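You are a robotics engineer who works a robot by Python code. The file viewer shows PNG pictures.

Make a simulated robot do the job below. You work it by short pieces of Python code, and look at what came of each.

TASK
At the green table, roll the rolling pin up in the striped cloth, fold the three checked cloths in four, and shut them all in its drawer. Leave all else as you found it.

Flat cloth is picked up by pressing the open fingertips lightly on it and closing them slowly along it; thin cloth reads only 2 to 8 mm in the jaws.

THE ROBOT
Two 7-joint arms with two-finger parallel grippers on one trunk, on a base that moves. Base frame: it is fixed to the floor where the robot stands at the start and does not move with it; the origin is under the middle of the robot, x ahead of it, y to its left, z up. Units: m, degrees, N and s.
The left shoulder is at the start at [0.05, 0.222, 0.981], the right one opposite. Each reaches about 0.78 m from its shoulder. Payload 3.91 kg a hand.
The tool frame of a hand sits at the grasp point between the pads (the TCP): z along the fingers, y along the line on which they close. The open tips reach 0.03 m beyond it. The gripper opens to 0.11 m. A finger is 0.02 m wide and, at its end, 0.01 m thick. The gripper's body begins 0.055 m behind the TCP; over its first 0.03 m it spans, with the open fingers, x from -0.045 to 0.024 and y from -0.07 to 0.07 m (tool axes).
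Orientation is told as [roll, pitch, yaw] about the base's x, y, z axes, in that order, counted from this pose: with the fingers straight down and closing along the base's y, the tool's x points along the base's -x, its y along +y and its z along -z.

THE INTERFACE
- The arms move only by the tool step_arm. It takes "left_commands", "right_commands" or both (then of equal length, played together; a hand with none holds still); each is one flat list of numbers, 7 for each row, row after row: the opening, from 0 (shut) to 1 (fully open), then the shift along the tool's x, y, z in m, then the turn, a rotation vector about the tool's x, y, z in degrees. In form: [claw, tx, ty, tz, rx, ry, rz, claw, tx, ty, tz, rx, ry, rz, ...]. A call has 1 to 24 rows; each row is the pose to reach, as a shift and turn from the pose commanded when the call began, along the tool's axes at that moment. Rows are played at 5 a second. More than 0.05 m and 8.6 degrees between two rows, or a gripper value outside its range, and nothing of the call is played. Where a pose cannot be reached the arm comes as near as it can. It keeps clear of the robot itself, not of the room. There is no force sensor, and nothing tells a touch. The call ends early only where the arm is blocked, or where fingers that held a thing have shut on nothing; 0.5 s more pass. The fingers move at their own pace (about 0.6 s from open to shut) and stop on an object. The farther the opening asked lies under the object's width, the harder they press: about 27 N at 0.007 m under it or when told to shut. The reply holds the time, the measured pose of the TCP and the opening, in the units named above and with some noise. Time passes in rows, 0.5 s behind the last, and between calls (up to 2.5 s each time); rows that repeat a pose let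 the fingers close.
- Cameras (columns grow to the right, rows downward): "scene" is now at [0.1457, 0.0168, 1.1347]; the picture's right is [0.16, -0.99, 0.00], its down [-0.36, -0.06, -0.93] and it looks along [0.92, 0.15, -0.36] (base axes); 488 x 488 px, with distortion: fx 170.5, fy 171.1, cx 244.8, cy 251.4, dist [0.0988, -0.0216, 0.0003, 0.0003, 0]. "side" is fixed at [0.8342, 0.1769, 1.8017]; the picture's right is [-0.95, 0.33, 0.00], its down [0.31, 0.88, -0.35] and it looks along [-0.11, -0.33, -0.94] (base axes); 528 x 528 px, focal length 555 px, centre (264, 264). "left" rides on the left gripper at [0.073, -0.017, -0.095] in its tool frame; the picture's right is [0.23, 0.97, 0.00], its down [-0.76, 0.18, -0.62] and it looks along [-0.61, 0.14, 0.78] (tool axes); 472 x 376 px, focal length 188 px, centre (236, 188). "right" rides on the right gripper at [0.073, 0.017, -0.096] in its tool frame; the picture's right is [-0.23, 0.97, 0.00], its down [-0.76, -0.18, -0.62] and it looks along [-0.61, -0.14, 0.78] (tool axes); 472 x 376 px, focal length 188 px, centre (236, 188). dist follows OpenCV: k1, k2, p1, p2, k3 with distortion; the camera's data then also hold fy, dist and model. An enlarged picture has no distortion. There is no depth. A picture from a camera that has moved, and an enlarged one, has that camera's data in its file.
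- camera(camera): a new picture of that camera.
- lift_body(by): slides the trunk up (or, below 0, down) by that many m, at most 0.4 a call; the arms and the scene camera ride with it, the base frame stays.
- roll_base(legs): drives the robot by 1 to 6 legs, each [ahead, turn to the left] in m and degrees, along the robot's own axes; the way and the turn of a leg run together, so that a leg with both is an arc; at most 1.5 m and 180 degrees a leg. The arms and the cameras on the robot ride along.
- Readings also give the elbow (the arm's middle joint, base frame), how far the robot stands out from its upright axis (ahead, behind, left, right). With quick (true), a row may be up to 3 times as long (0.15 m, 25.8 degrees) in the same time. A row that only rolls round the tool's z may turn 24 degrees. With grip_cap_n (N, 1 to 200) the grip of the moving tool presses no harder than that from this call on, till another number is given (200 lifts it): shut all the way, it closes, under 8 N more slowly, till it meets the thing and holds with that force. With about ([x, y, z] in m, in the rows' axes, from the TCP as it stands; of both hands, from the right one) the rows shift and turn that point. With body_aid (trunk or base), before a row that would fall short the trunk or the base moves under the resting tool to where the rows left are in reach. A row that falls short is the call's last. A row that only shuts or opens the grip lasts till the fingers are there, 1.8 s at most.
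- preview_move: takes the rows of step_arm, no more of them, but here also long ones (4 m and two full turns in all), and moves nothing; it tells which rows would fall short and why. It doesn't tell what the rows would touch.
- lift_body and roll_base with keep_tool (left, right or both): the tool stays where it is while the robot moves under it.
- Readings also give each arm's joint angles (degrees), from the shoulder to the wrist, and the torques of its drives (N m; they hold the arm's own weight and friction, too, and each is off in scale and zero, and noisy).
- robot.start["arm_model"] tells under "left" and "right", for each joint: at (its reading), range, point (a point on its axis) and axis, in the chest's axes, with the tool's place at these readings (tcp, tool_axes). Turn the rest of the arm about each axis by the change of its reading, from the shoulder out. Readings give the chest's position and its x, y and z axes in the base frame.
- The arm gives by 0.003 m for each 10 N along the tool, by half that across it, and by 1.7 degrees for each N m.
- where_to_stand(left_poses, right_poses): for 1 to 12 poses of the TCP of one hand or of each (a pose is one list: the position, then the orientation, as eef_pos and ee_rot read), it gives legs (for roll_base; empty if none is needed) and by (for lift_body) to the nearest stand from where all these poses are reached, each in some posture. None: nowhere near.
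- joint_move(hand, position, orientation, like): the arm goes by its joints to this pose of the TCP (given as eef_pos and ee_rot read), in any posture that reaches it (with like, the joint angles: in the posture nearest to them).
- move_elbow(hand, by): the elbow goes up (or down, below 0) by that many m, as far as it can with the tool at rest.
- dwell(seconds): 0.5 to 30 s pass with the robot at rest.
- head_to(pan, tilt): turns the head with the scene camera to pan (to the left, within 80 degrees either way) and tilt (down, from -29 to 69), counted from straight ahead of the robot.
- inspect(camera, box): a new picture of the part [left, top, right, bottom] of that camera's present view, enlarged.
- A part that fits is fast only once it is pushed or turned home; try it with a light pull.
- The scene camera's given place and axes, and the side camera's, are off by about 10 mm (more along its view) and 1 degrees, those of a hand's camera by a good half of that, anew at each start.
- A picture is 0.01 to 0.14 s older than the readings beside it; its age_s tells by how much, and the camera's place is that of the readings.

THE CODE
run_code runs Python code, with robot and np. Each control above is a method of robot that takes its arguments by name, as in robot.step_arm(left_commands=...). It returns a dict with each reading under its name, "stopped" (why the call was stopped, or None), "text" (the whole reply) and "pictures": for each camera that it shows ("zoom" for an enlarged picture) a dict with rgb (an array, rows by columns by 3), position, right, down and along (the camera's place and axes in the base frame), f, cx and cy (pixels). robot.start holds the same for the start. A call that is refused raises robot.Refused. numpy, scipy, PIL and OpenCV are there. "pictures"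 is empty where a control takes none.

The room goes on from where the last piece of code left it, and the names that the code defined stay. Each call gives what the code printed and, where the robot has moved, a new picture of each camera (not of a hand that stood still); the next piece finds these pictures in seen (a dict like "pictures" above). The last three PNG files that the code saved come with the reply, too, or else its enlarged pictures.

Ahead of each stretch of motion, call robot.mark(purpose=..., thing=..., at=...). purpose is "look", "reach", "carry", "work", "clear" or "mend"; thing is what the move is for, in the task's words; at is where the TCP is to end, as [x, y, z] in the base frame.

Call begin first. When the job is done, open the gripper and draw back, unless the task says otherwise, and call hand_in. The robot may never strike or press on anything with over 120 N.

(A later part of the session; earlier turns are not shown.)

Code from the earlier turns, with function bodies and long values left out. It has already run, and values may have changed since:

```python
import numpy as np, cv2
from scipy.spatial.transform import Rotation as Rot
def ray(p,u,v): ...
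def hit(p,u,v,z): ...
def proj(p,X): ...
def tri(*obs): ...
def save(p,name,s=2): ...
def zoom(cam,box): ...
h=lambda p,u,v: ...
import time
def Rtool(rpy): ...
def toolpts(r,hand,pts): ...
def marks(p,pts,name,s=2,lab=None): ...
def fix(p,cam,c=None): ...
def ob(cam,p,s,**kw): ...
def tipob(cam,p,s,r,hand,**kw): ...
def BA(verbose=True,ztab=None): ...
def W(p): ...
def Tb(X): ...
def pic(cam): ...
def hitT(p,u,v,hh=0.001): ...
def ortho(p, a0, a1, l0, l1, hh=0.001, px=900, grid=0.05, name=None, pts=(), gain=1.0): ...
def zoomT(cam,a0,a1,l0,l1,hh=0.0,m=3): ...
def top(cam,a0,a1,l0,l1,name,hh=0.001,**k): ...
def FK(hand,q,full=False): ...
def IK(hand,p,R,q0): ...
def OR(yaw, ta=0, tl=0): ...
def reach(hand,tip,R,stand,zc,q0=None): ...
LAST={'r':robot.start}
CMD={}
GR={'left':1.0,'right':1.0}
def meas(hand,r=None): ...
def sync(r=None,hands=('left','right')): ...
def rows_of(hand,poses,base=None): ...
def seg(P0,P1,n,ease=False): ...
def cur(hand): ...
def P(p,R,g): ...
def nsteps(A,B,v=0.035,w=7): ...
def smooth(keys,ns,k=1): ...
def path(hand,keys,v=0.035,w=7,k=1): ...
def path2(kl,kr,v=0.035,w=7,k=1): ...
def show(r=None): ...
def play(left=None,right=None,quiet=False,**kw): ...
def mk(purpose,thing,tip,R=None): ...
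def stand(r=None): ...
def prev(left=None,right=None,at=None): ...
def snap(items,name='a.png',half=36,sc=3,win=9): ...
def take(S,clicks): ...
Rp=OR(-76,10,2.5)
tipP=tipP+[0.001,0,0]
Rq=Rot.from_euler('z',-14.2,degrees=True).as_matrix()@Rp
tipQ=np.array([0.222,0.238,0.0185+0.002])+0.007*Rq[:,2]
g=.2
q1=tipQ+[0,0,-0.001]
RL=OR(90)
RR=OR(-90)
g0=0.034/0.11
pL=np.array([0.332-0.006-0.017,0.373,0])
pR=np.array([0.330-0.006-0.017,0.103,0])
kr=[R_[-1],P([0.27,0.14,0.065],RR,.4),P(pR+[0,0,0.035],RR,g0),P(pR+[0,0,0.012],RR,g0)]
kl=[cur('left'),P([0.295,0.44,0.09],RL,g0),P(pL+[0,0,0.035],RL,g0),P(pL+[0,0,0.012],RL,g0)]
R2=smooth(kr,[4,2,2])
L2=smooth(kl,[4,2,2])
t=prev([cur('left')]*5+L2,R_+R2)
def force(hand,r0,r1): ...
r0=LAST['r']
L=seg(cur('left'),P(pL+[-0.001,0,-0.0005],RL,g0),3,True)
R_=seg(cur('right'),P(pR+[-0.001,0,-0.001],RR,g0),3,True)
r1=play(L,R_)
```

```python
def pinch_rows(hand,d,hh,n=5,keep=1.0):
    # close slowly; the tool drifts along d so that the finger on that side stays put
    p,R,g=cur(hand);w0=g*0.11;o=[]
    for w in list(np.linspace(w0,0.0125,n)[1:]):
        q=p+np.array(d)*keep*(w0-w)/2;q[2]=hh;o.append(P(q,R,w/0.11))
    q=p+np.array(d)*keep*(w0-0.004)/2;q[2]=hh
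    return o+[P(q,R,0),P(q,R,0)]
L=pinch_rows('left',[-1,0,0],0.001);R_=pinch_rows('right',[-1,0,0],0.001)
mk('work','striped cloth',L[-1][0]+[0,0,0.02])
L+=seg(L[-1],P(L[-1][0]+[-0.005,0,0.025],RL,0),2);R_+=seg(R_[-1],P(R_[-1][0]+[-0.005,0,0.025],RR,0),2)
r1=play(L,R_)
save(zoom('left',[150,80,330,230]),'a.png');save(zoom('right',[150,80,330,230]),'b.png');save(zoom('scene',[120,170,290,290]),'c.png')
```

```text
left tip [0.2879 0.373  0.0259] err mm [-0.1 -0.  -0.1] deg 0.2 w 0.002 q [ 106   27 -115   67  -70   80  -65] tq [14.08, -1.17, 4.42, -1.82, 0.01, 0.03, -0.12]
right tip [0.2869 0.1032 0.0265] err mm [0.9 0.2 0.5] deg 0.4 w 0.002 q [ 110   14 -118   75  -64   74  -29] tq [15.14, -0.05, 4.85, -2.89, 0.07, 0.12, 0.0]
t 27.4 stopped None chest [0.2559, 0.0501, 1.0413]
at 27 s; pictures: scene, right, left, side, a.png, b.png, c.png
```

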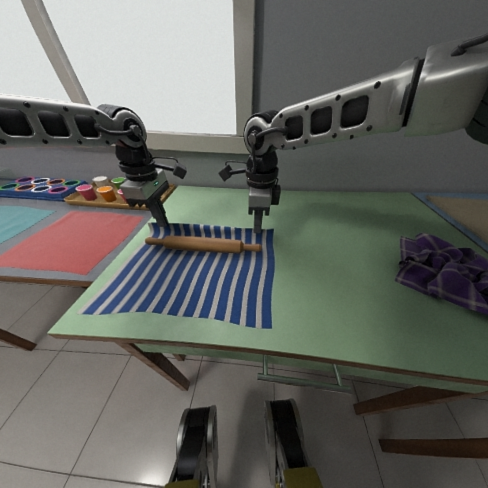

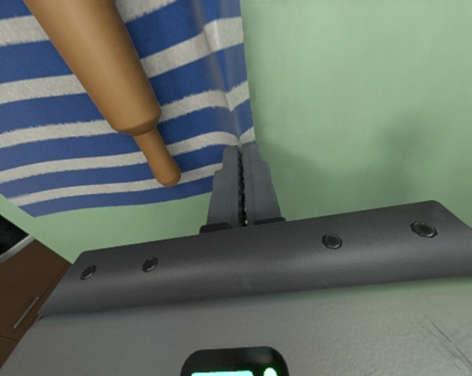

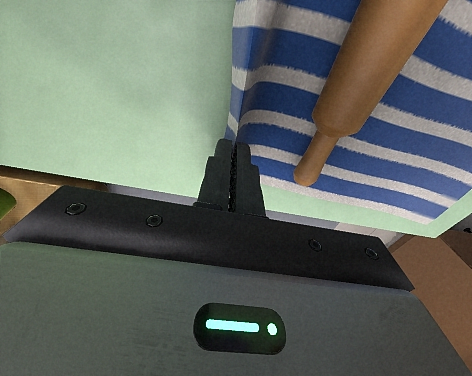

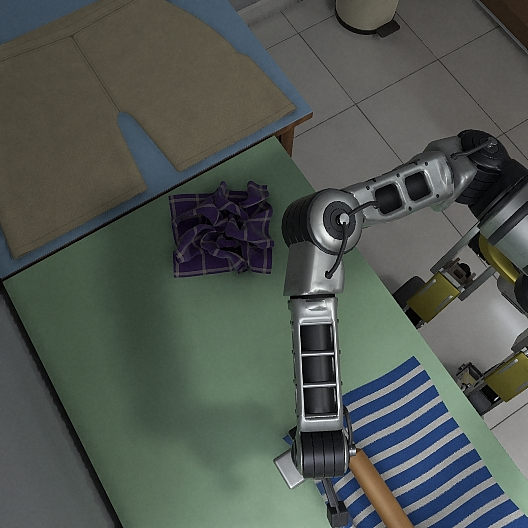

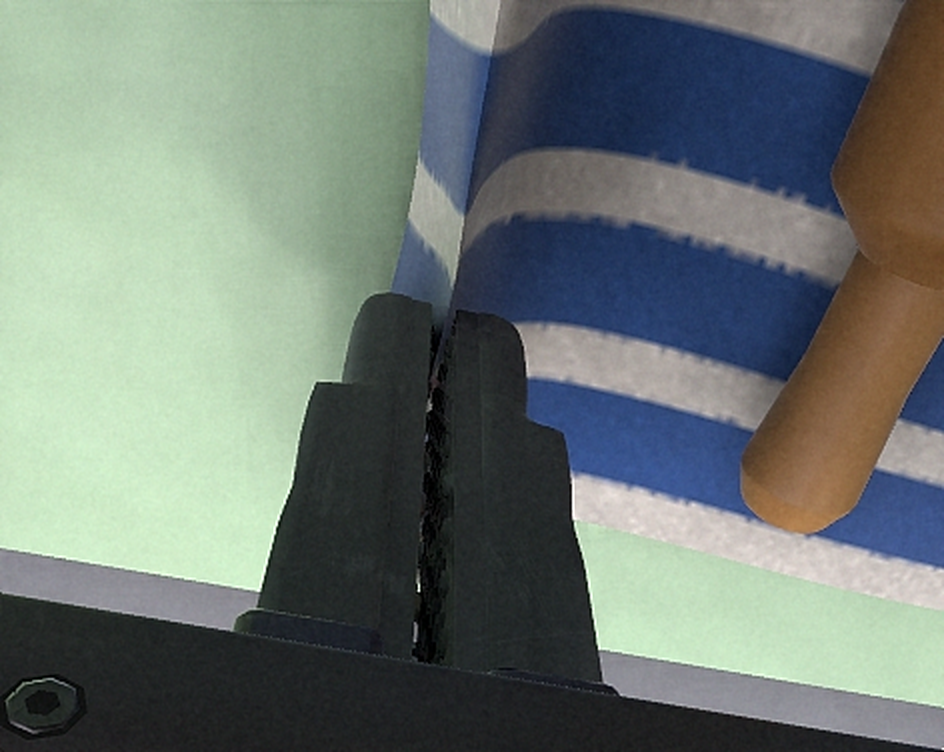

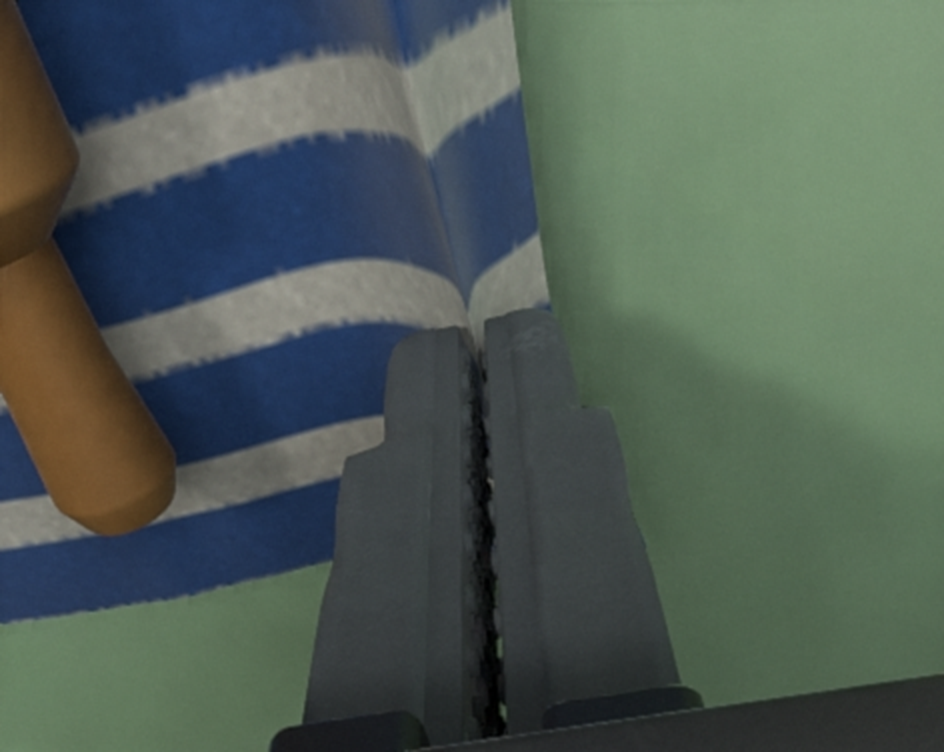

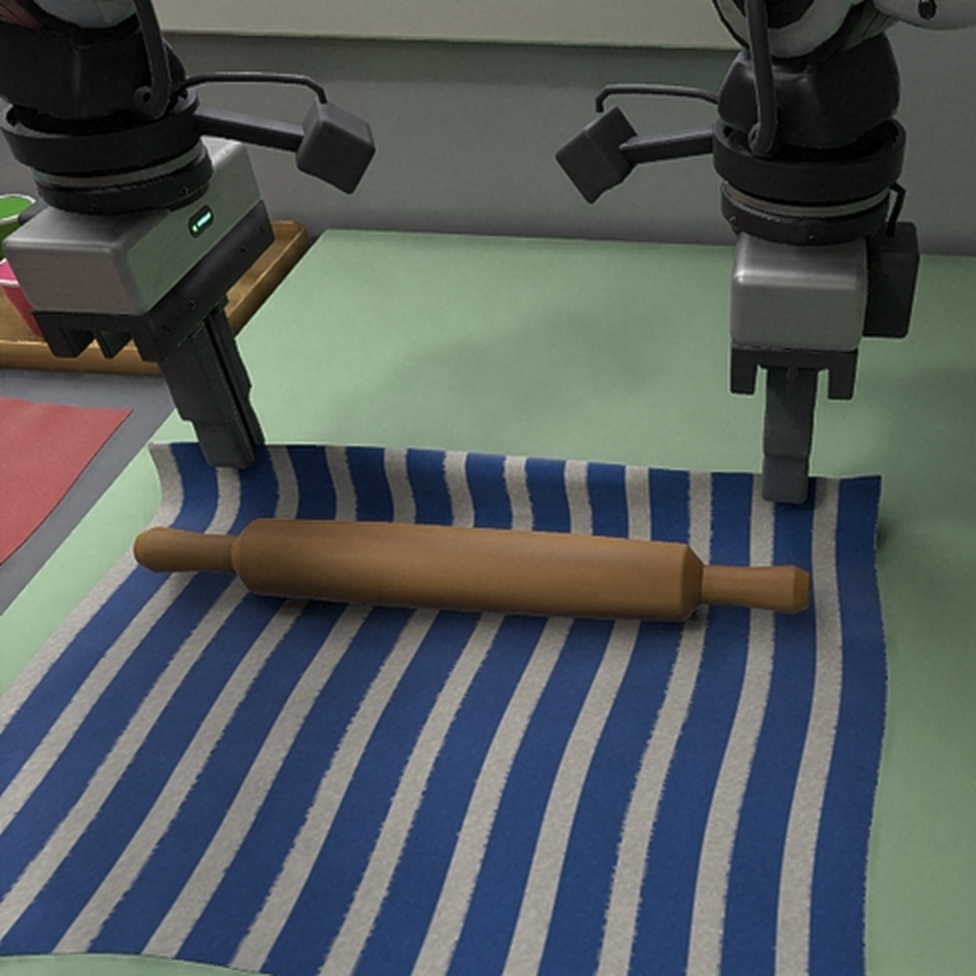

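```python
zs=top('scene',0.0,0.38,0.03,0.46,'a.png',px=1075)
ortho(zs,0.15,0.33,0.03,0.46,hh=0.021,px=1075,name='b.png')
```

```text
at 27 s; pictures: a.png, b.png
```

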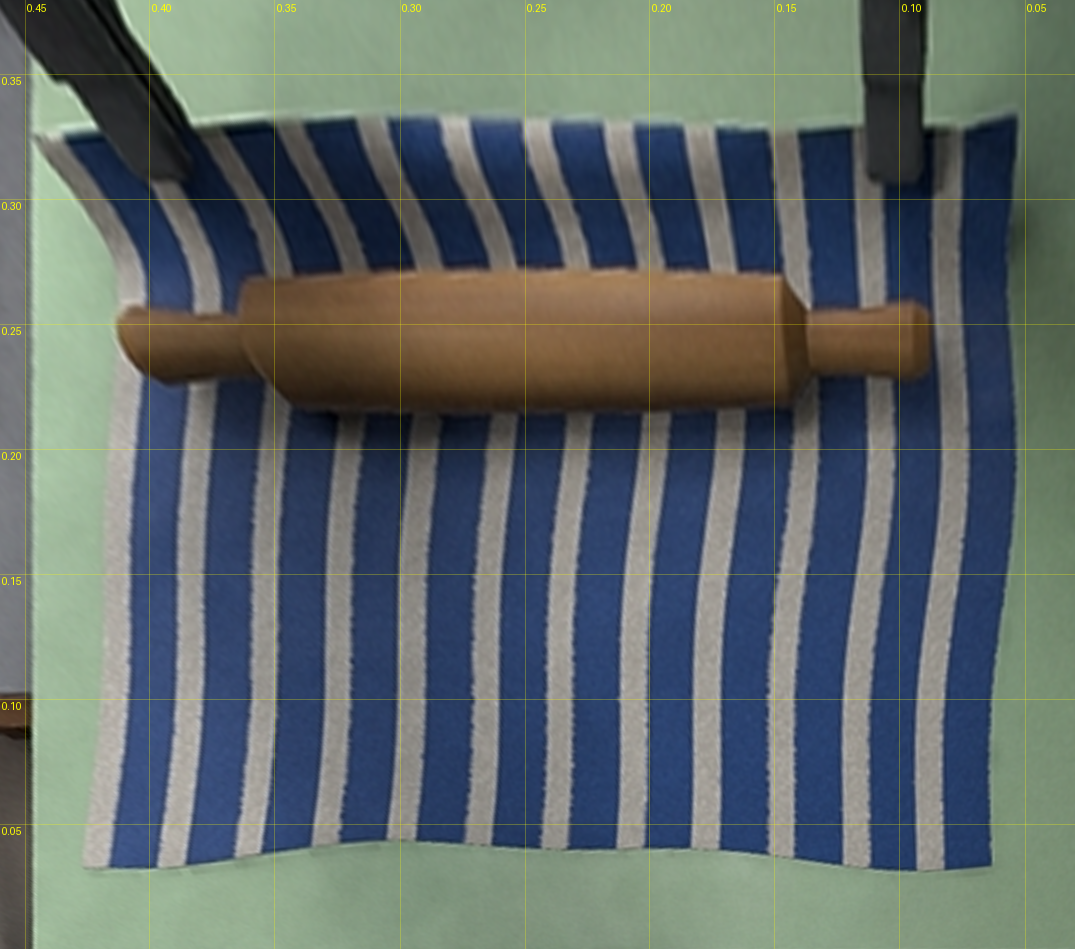

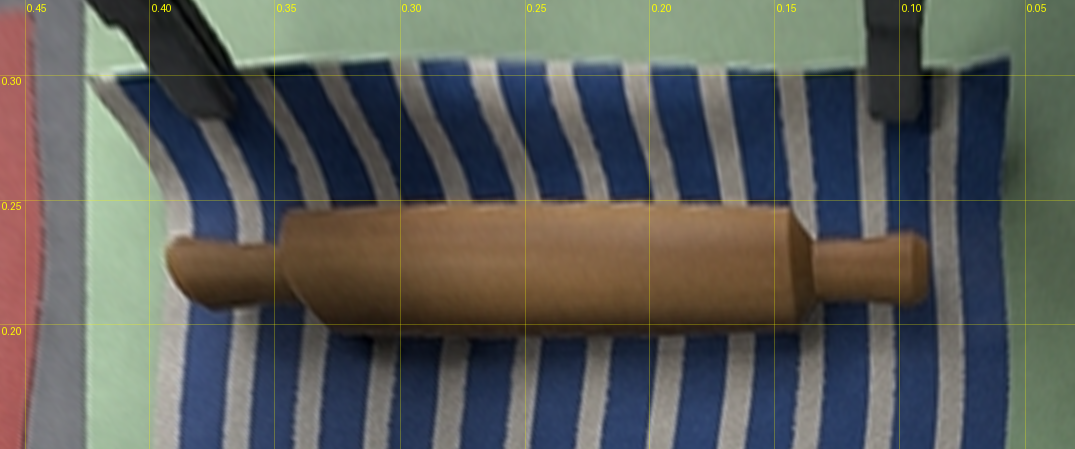

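```python
keys=[(0.275,0.044,8),(0.258,0.056,16),(0.241,0.060,24),(0.226,0.057,31),(0.216,0.051,38),(0.209,0.046,44),(0.205,0.042,50)]
L=[P([a,0.373,hh],OR(90,t),0) for a,hh,t in keys];R_=[P([a,0.103,hh],OR(-90,t),0) for a,hh,t in keys]
t=prev(L,R_)
if 'every row' in t:
    mk('work','striped cloth',L[-1][0],L[-1][1]);play(L,R_)
    save(zoom('scene',[120,190,290,310]),'c.png');save(seen['left'],'a.png')
    save(pic('left'),'a.png');save(pic('right'),'b.png')
```

```text
every row is in reach
left tip [0.2052 0.3728 0.0422] err mm [ 0.2 -0.2  0.2] deg 0.1 w 0.002 q [ 110   65 -122  134 -145   56   -8] tq [8.15, -3.55, 4.8, -0.31, -0.47, -0.1, -0.11]
right tip [0.2053 0.1035 0.0421] err mm [0.3 0.5 0.1] deg 0.2 w 0.002 q [ 130    1 -131  128 -120   71   52] tq [10.83, 2.31, 2.61, -1.66, -0.39, 0.64, 0.03]
t 29.3 stopped None chest [0.2558, 0.0501, 1.0408]
at 29 s; pictures: scene, right, left, side, c.png, a.png, b.png
```

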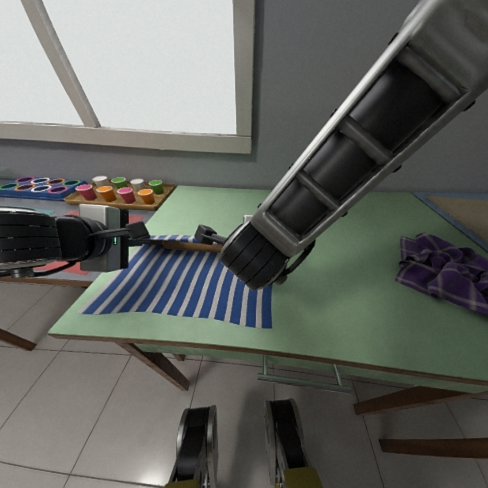

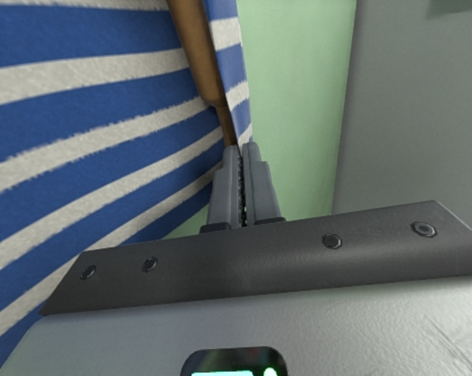

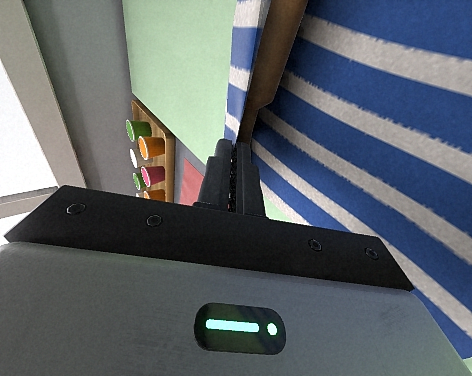

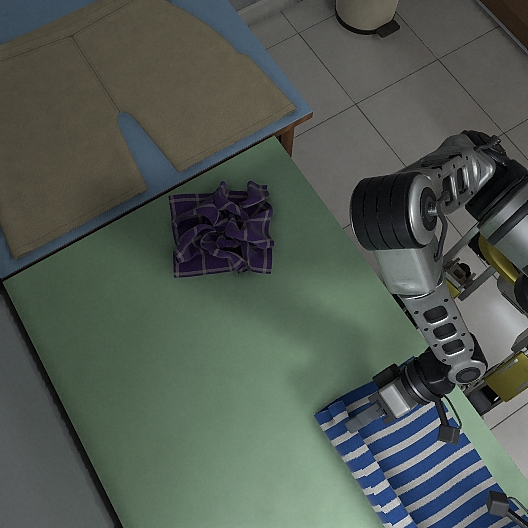

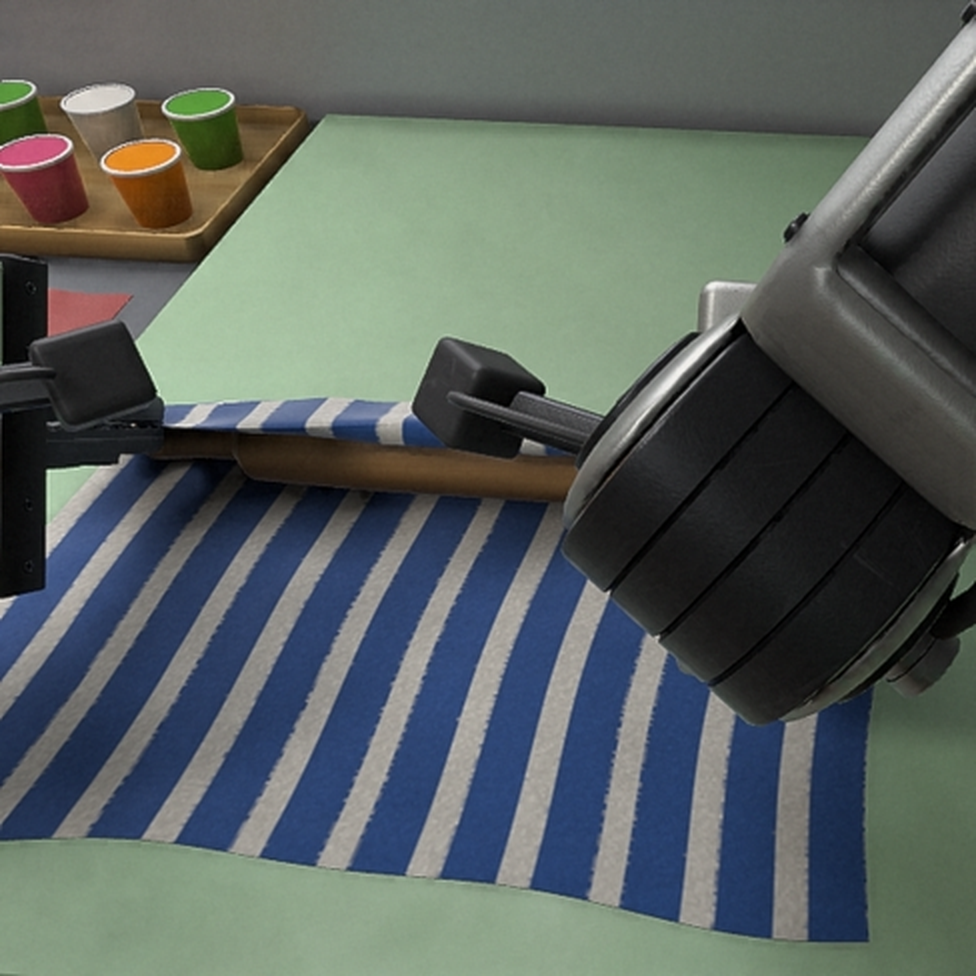

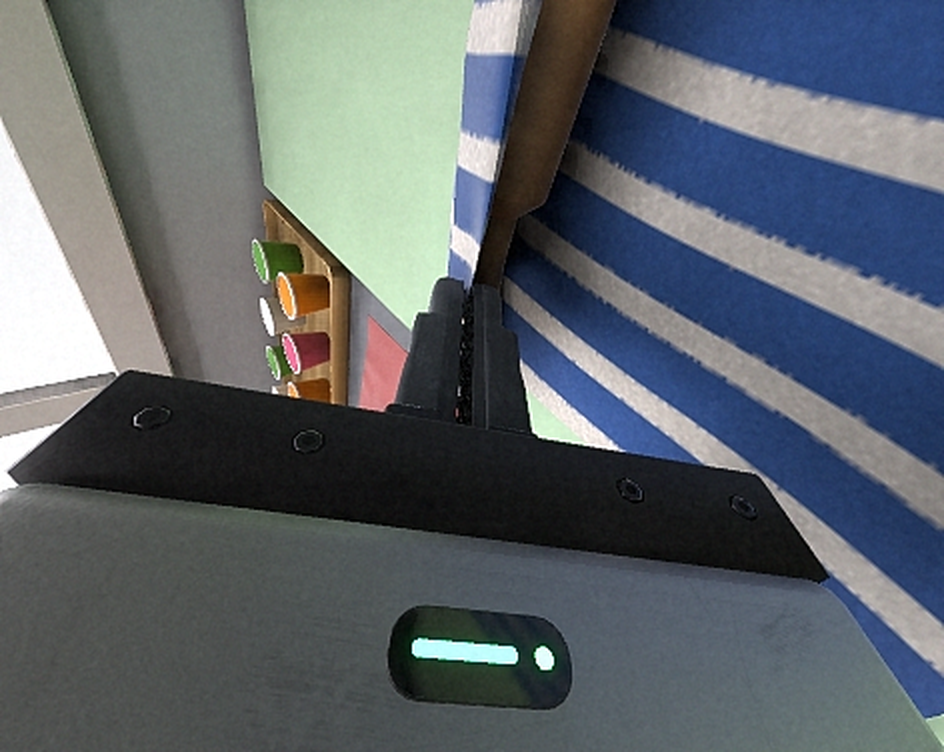

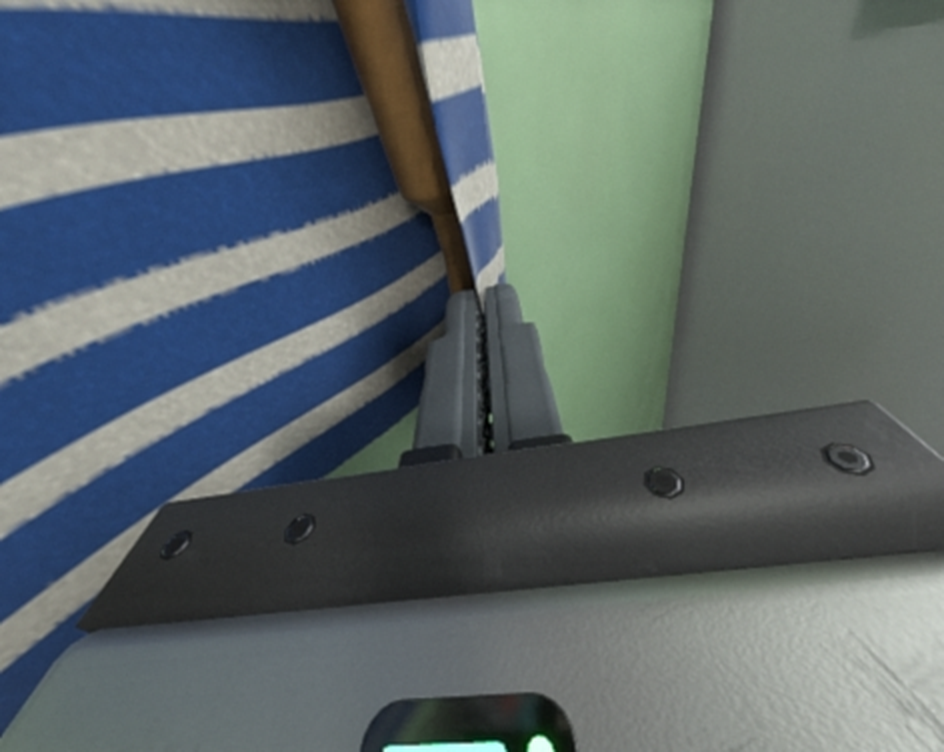

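```python
zs=top('side',0.12,0.30,0.03,0.25,'a.png',hh=0.035,px=1100,grid=0.02)
p=pic('scene');ortho(zoomT('scene',0.12,0.3,0.15,0.42,0.02),0.12,0.3,0.15,0.42,hh=0.021,px=1080,name='b.png',grid=0.02)
```

```text
at 29 s; pictures: a.png, b.png
```

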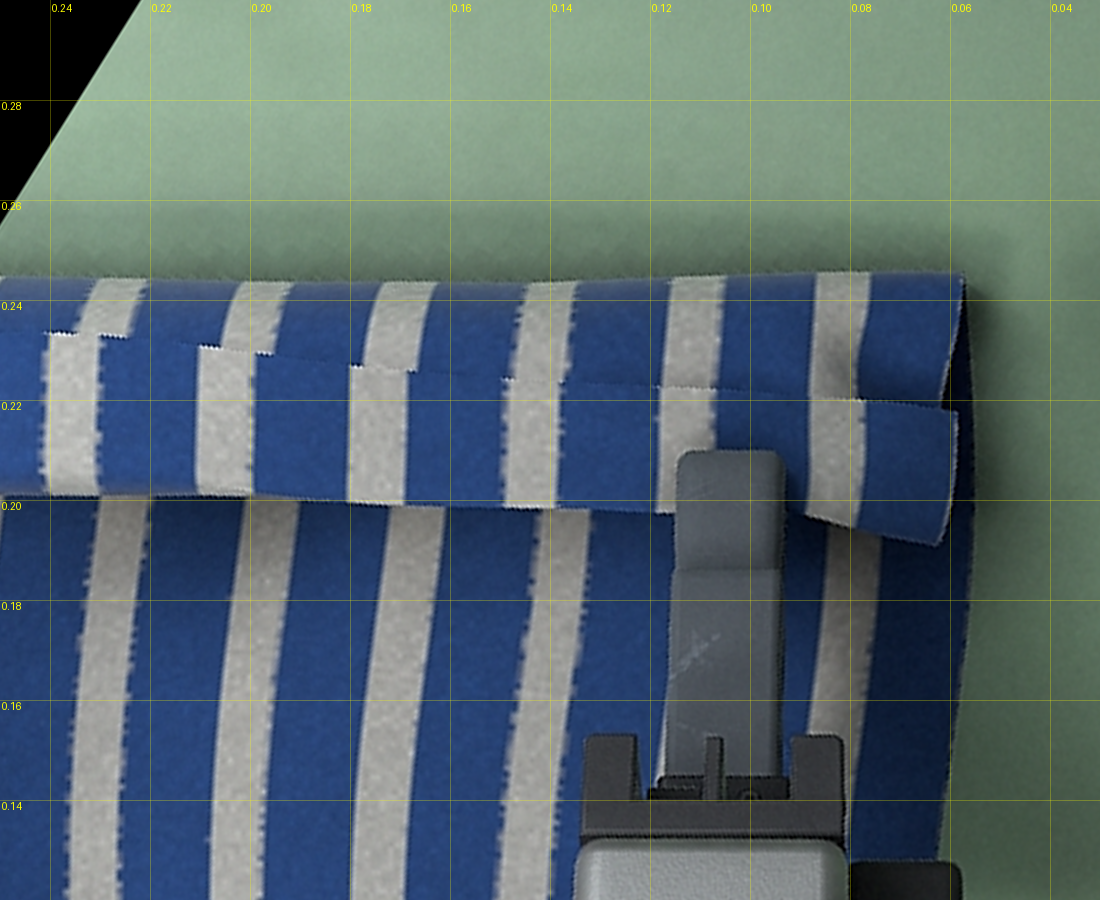

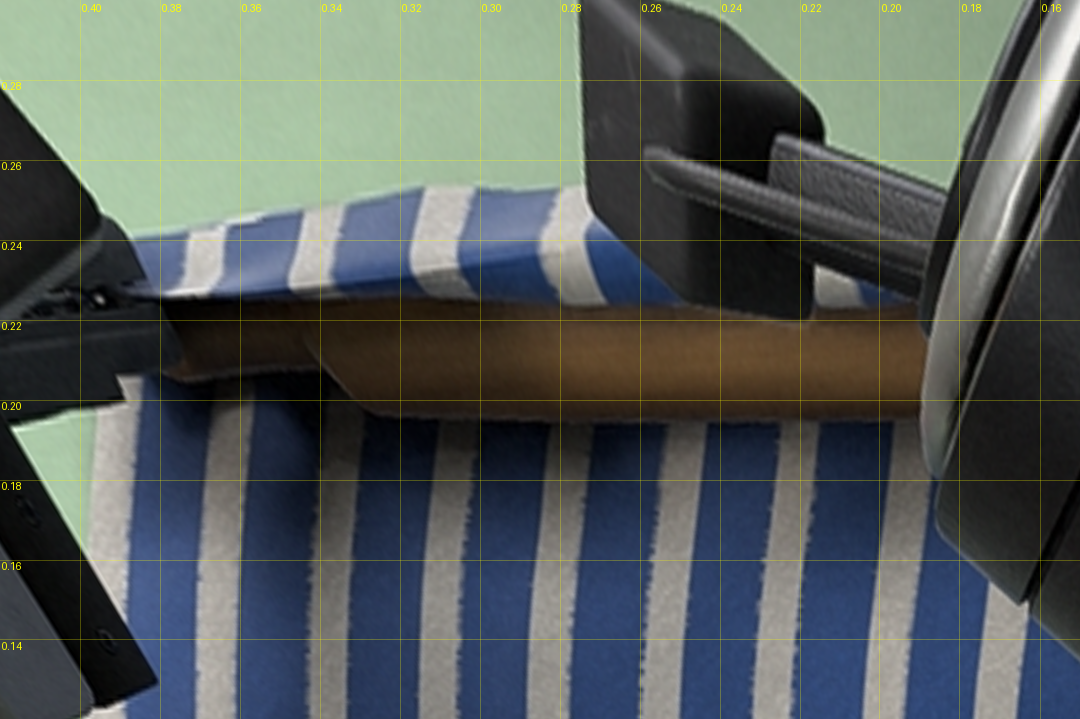

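```python
cl,cr=cur('left'),cur('right')
def back(c,d,g): return P(c[0]-d*c[1][:,2],c[1],g)
L=[back(cl,0,.12),back(cl,0.008,.18),back(cl,0.025,.2)];R_=[back(cr,0,.12),back(cr,0.008,.18),back(cr,0.025,.2)]
kl=[L[-1],P([0.19,0.34,0.10],OR(60,25),.6),P([0.225,0.245,0.10],OR(0,0),1)]
kr=[R_[-1],P([0.17,0.03,0.11],OR(-80,25),.3),P([0.16,-0.08,0.13],OR(-70,0),.3)]
L+=smooth(kl,[6,9]);R_+=smooth(kr,[6,9])
t=prev(L,R_)
if 'every row' in t:
    mk('clear','striped cloth',L[-1][0]);play(L,R_)
    save(zoom('scene',[120,190,290,310]),'c.png')
    zs=top('side',0.12,0.30,0.03,0.25,'a.png',hh=0.03,px=1100,grid=0.02)
```

```text
every row is in reach
left tip [0.225  0.2443 0.1007] err mm [-0.  -0.7  0.7] deg 0.2 w 0.1102 q [ 115   22 -108   84  -66   85 -131] tq [12.46, 0.65, 4.79, -1.62, -0.06, -0.17, -0.02]
right tip [ 0.1602 -0.0799  0.1305] err mm [0.2 0.1 0.5] deg 0.4 w 0.034 q [ 141   54 -125  118  -61   86  -47] tq [9.64, -4.33, 4.74, -2.65, 0.02, -0.06, 0.11]
t 33.6 stopped None chest [0.2557, 0.0502, 1.041]
at 34 s; pictures: scene, right, left, side, c.png, a.png
```

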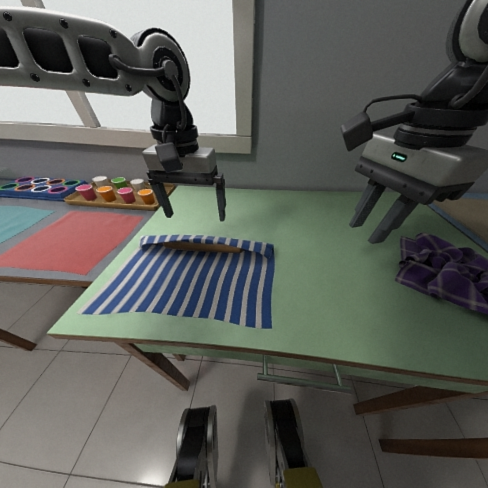

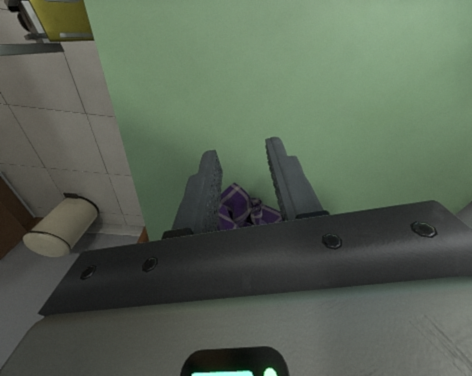

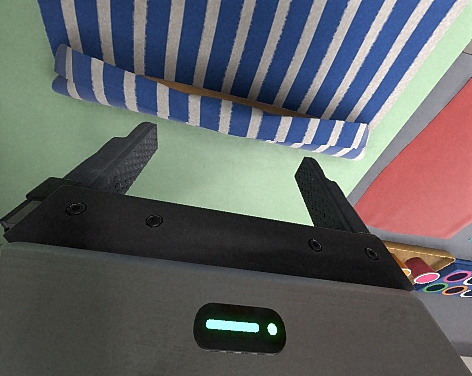

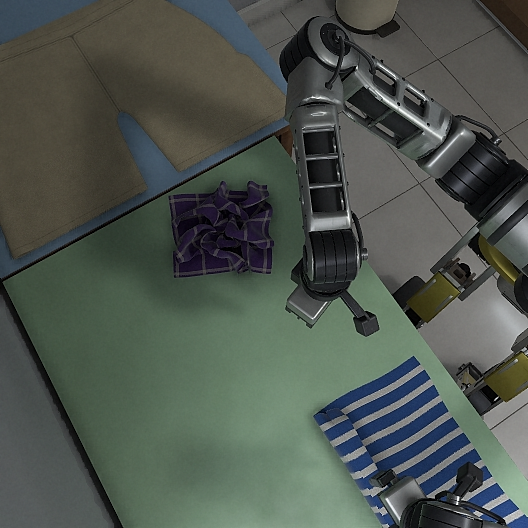

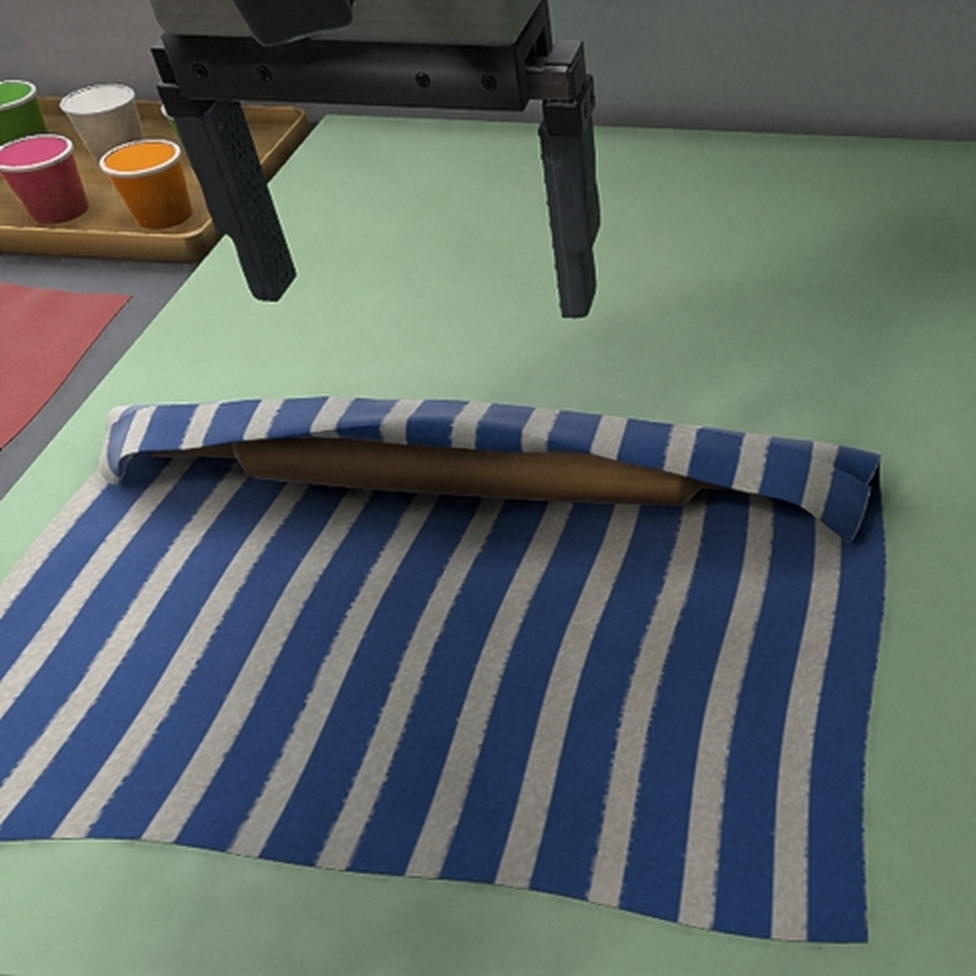

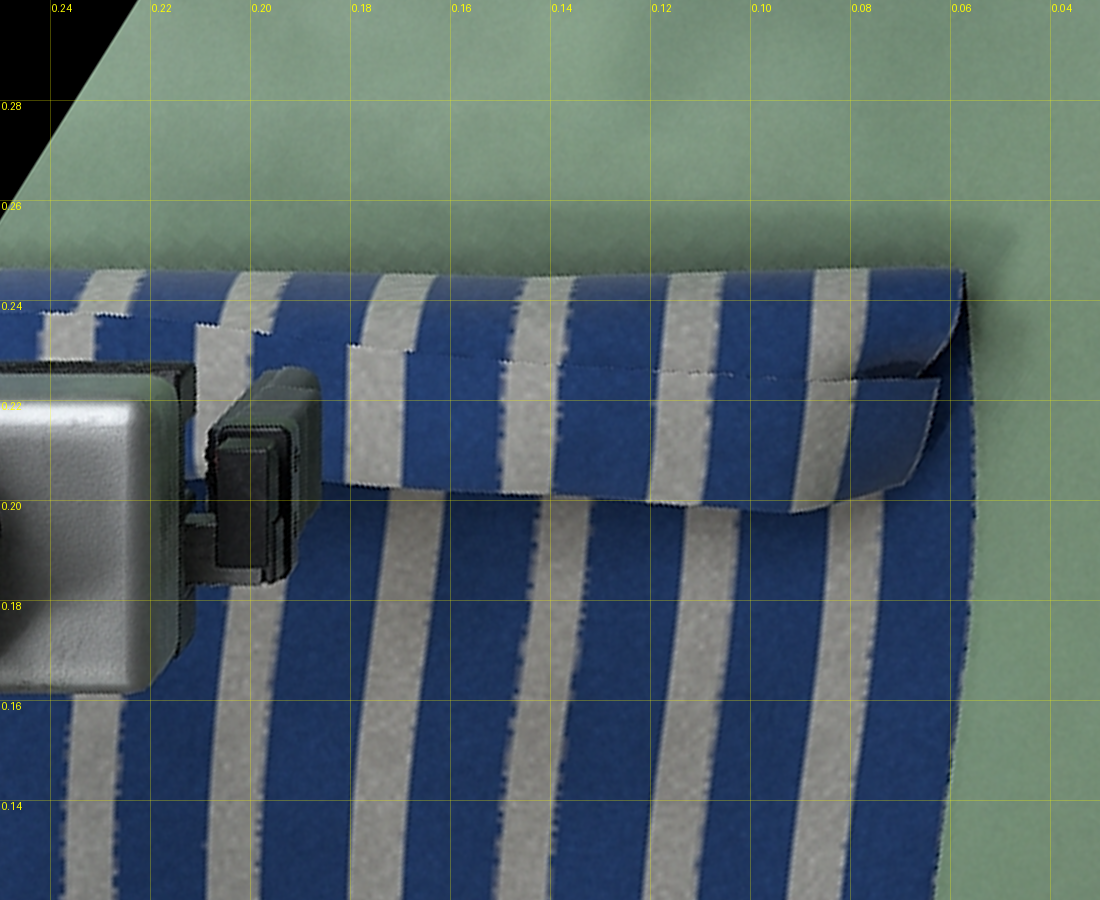

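```python
def stroke(c0,hc,Rr,press,l=0.238,f0=35,f1=35,r=0.0205,n=9):
    f0,f1=np.radians([f0,f1]);tf=0.019/Rr;tot=f0+tf+f1;o=[]
    for th in np.linspace(0,tot,n+1):
        c=c0-r*th
        if th<f0: ph=f0-th;a=c+Rr*np.sin(ph)+0.0095
        elif th<f0+tf: ph=0;a=c+0.0095-Rr*(th-f0)
        else: ph=f0+tf-th;a=c+Rr*np.sin(ph)-0.0095
        o.append(P([a,l,hc+Rr*np.cos(ph)-press],OR(0),1))
    return o,c
S,c1=stroke(0.222,0.022,0.021,0.003)
L=path('left',[P(S[0][0]+[0.003,0,0.012],OR(0),1)],v=0.025)+S[:6]
mk('work','rolling pin in the striped cloth',S[-1][0])
r0=LAST['r'];r1=play(L);print(force('left',r0,r1))
save(zoom('scene',[120,190,290,310]),'c.png')
zs=top('side',0.12,0.30,0.03,0.25,'a.png',hh=0.03,px=880,grid=0.02)
```

```text
left tip [0.1954 0.2382 0.0406] err mm [0.1 0.2 0.6] deg 0.3 w 0.1102 q [ 112   24 -112   96  -71   77 -124] tq [11.73, 0.09, 4.82, -1.79, 0.01, -0.2, -0.12]
right tip [ 0.1603 -0.0797  0.1302] err mm [0.3 0.3 0.2] deg 0.4 w 0.034 q [ 141   54 -124  118  -61   86  -46] tq [9.74, -3.62, 4.8, -2.5, 0.03, 0.07, 0.1]
t 35.9 stopped None chest [0.2558, 0.0502, 1.0399]
[-0.6118  1.4059  1.801 ]
at 36 s; pictures: scene, left, side, c.png, a.png
```

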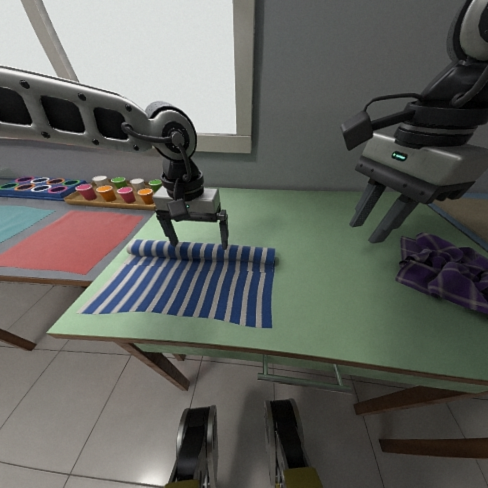

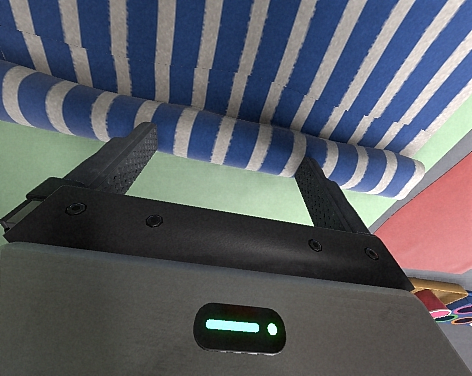

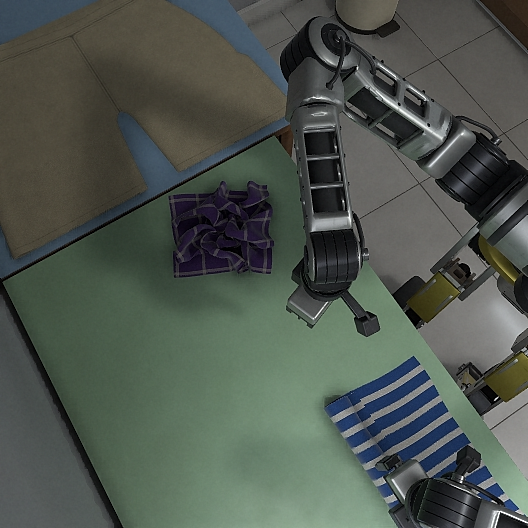

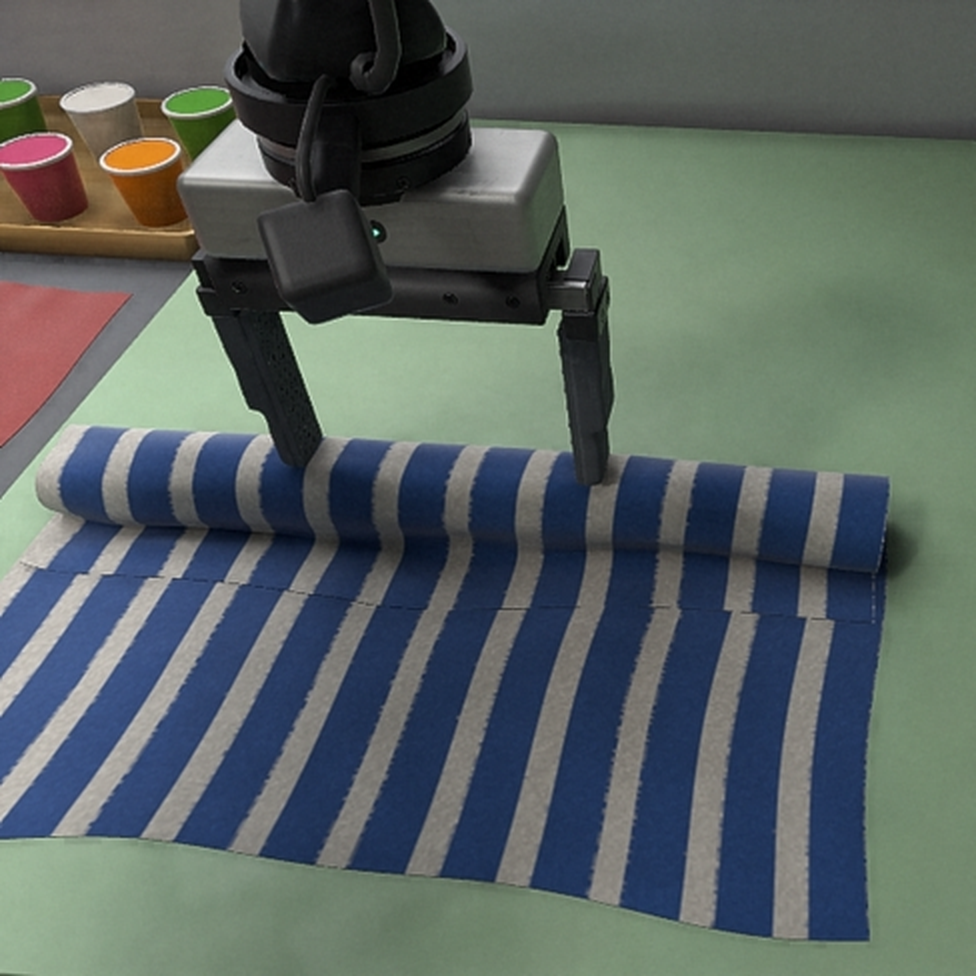

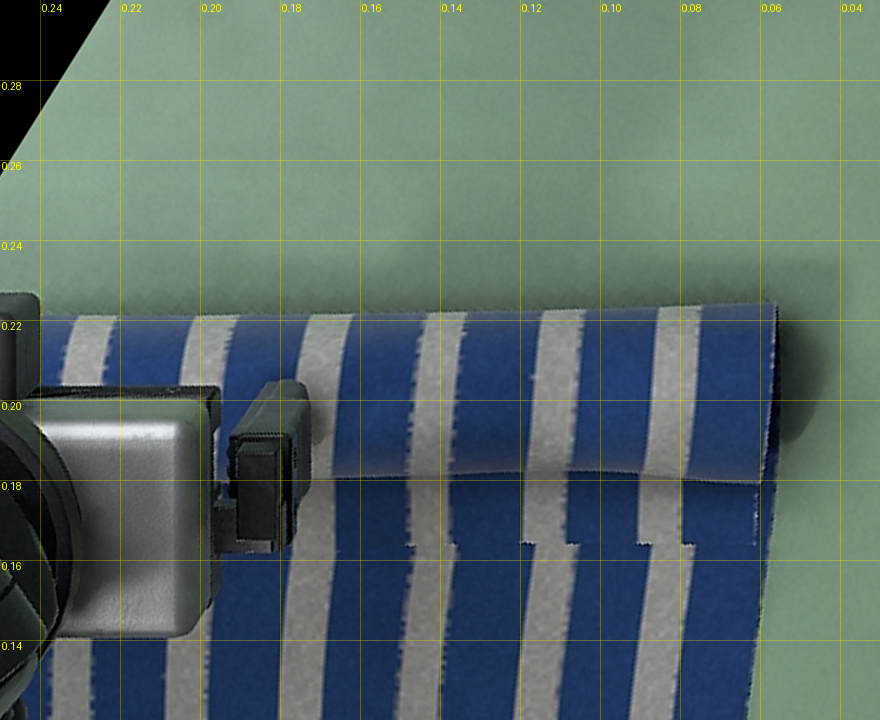

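```python
def hop(A,B,top):
    a0,a1=A[0],B[0]
    return [P([a0[0]-0.001,a0[1],top+0.008],OR(0),1),P([a0[0]*.5+a1[0]*.5,a0[1],top+0.012],OR(0),1),P([a1[0]+0.001,a0[1],top+0.007],OR(0),1)]
rest=[P(p+[0,0,-0.0015],R,g) for p,R,g in S[6:]]
S2,c2=stroke(c1+0.001,0.022,0.0205,0.004,n=8)
L=rest+hop(rest[-1],S2[0],0.043)+S2
L+=[P(S2[-1][0]+[-0.001,0,0.016],OR(0),1)]
mk('work','rolling pin in the striped cloth',L[-1][0]);play(L);print(c1,c2)
save(zoom('scene',[100,200,290,340]),'c.png')
zs=top('side',0.02,0.24,0.03,0.25,'a.png',hh=0.022,px=880,grid=0.02)
```

```text
left tip [0.1127 0.238  0.0509] err mm [-0.5 -0.   0.1] deg 0.2 w 0.1102 q [ 118   32 -111  116  -71   75 -111] tq [9.76, -0.11, 4.59, -1.62, 0.06, -0.02, -0.13]
right tip [ 0.1601 -0.0798  0.1303] err mm [0.1 0.2 0.3] deg 0.4 w 0.034 q [ 141   54 -124  118  -61   86  -46] tq [9.8, -4.31, 4.84, -2.85, 0.06, 0.0, 0.07]
t 39.9 stopped None chest [0.2558, 0.0501, 1.0401]
0.17840690618626232 0.13536143142014367
at 40 s; pictures: scene, left, side, c.png, a.png
```

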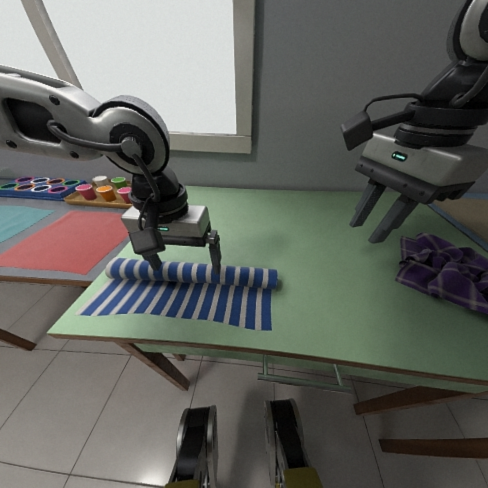

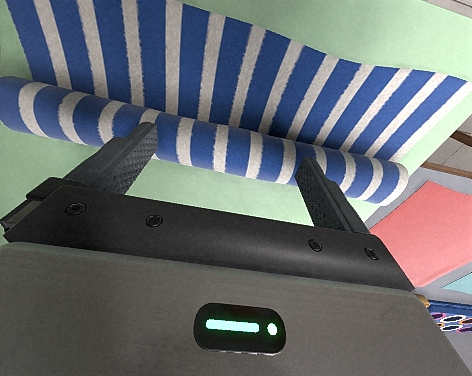

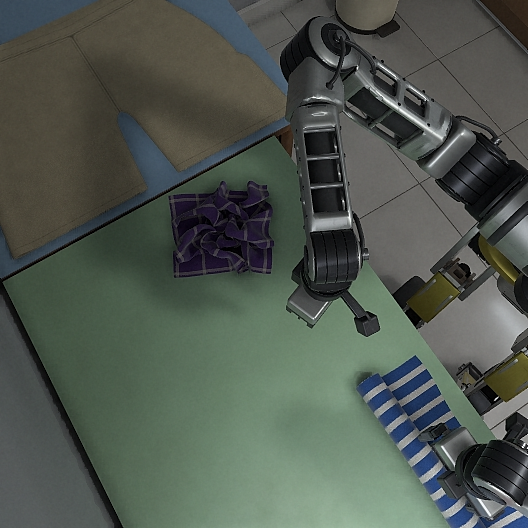

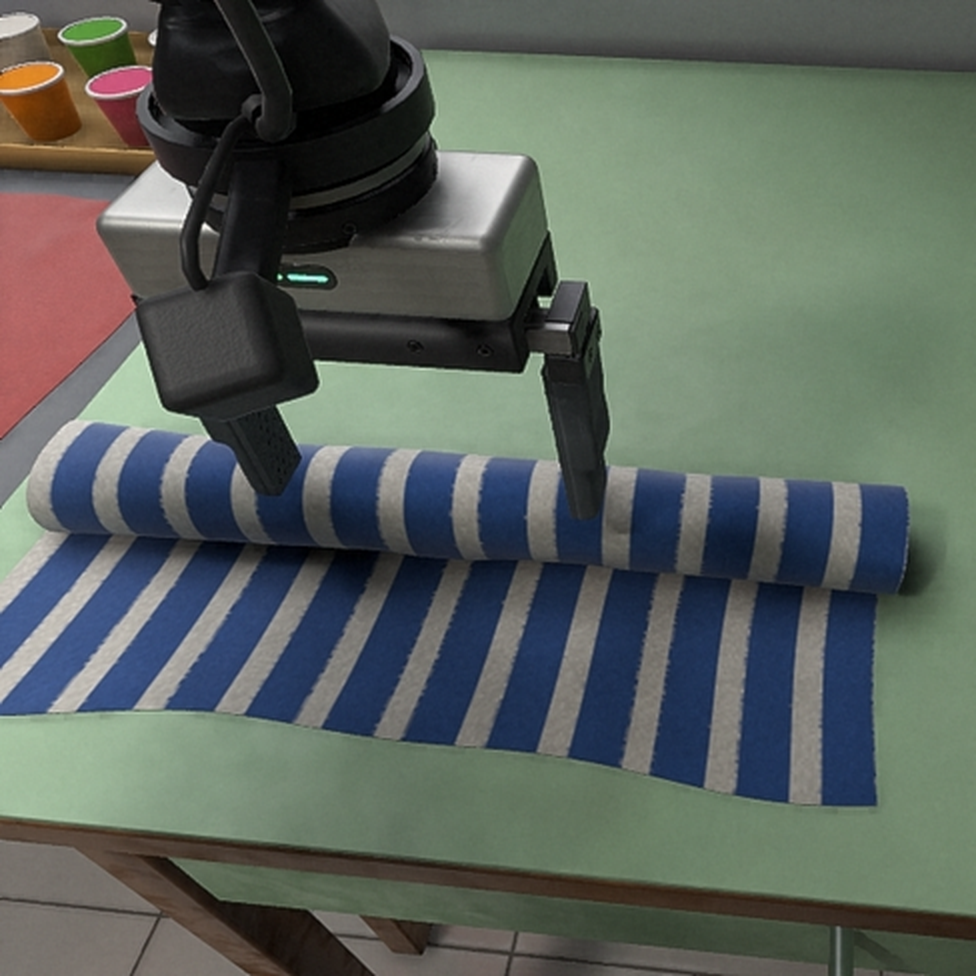

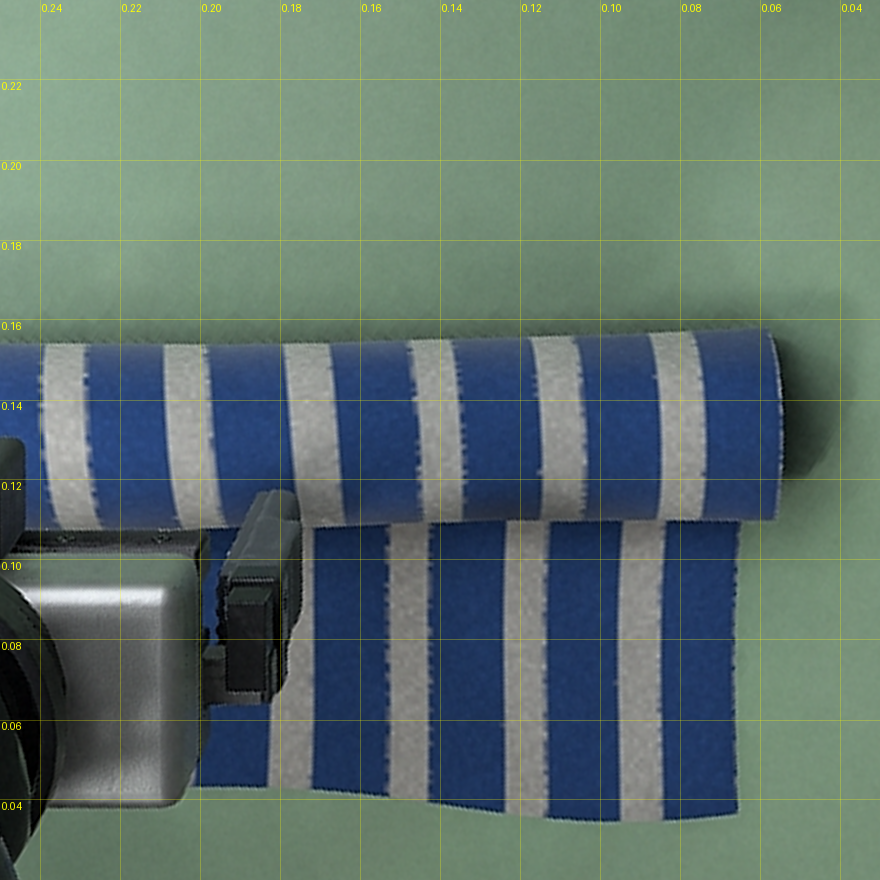

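```python
S3,c3=stroke(0.131,0.0228,0.022,0.004,n=8,r=0.0215)
L=[P([0.135,0.238,0.056],OR(0),1),P([S3[0][0][0]+0.001,0.238,0.051],OR(0),1)]+S3+[P(S3[-1][0]+[-0.001,0,0.017],OR(0),1)]
mk('work','rolling pin in the striped cloth',L[-1][0]);play(L);print(c3)
save(zoom('scene',[60,230,300,370]),'c.png')
zs=top('side',-0.02,0.20,0.03,0.25,'a.png',hh=0.022,px=880,grid=0.02)
```

```text
left tip [0.0632 0.2379 0.054 ] err mm [ 0.1 -0.1  0.2] deg 0.3 w 0.1102 q [ 120   35 -110  127  -71   74 -104] tq [8.89, -1.88, 4.41, -1.61, 0.07, 0.04, -0.12]
right tip [ 0.1601 -0.0798  0.1301] err mm [0.1 0.2 0.1] deg 0.4 w 0.034 q [ 141   54 -125  118  -61   86  -46] tq [9.28, -4.11, 4.78, -2.72, 0.08, 0.02, 0.08]
t 43.1 stopped None chest [0.2558, 0.0502, 1.0409]
0.08616461293930353
at 43 s; pictures: scene, left, side, c.png, a.png
```

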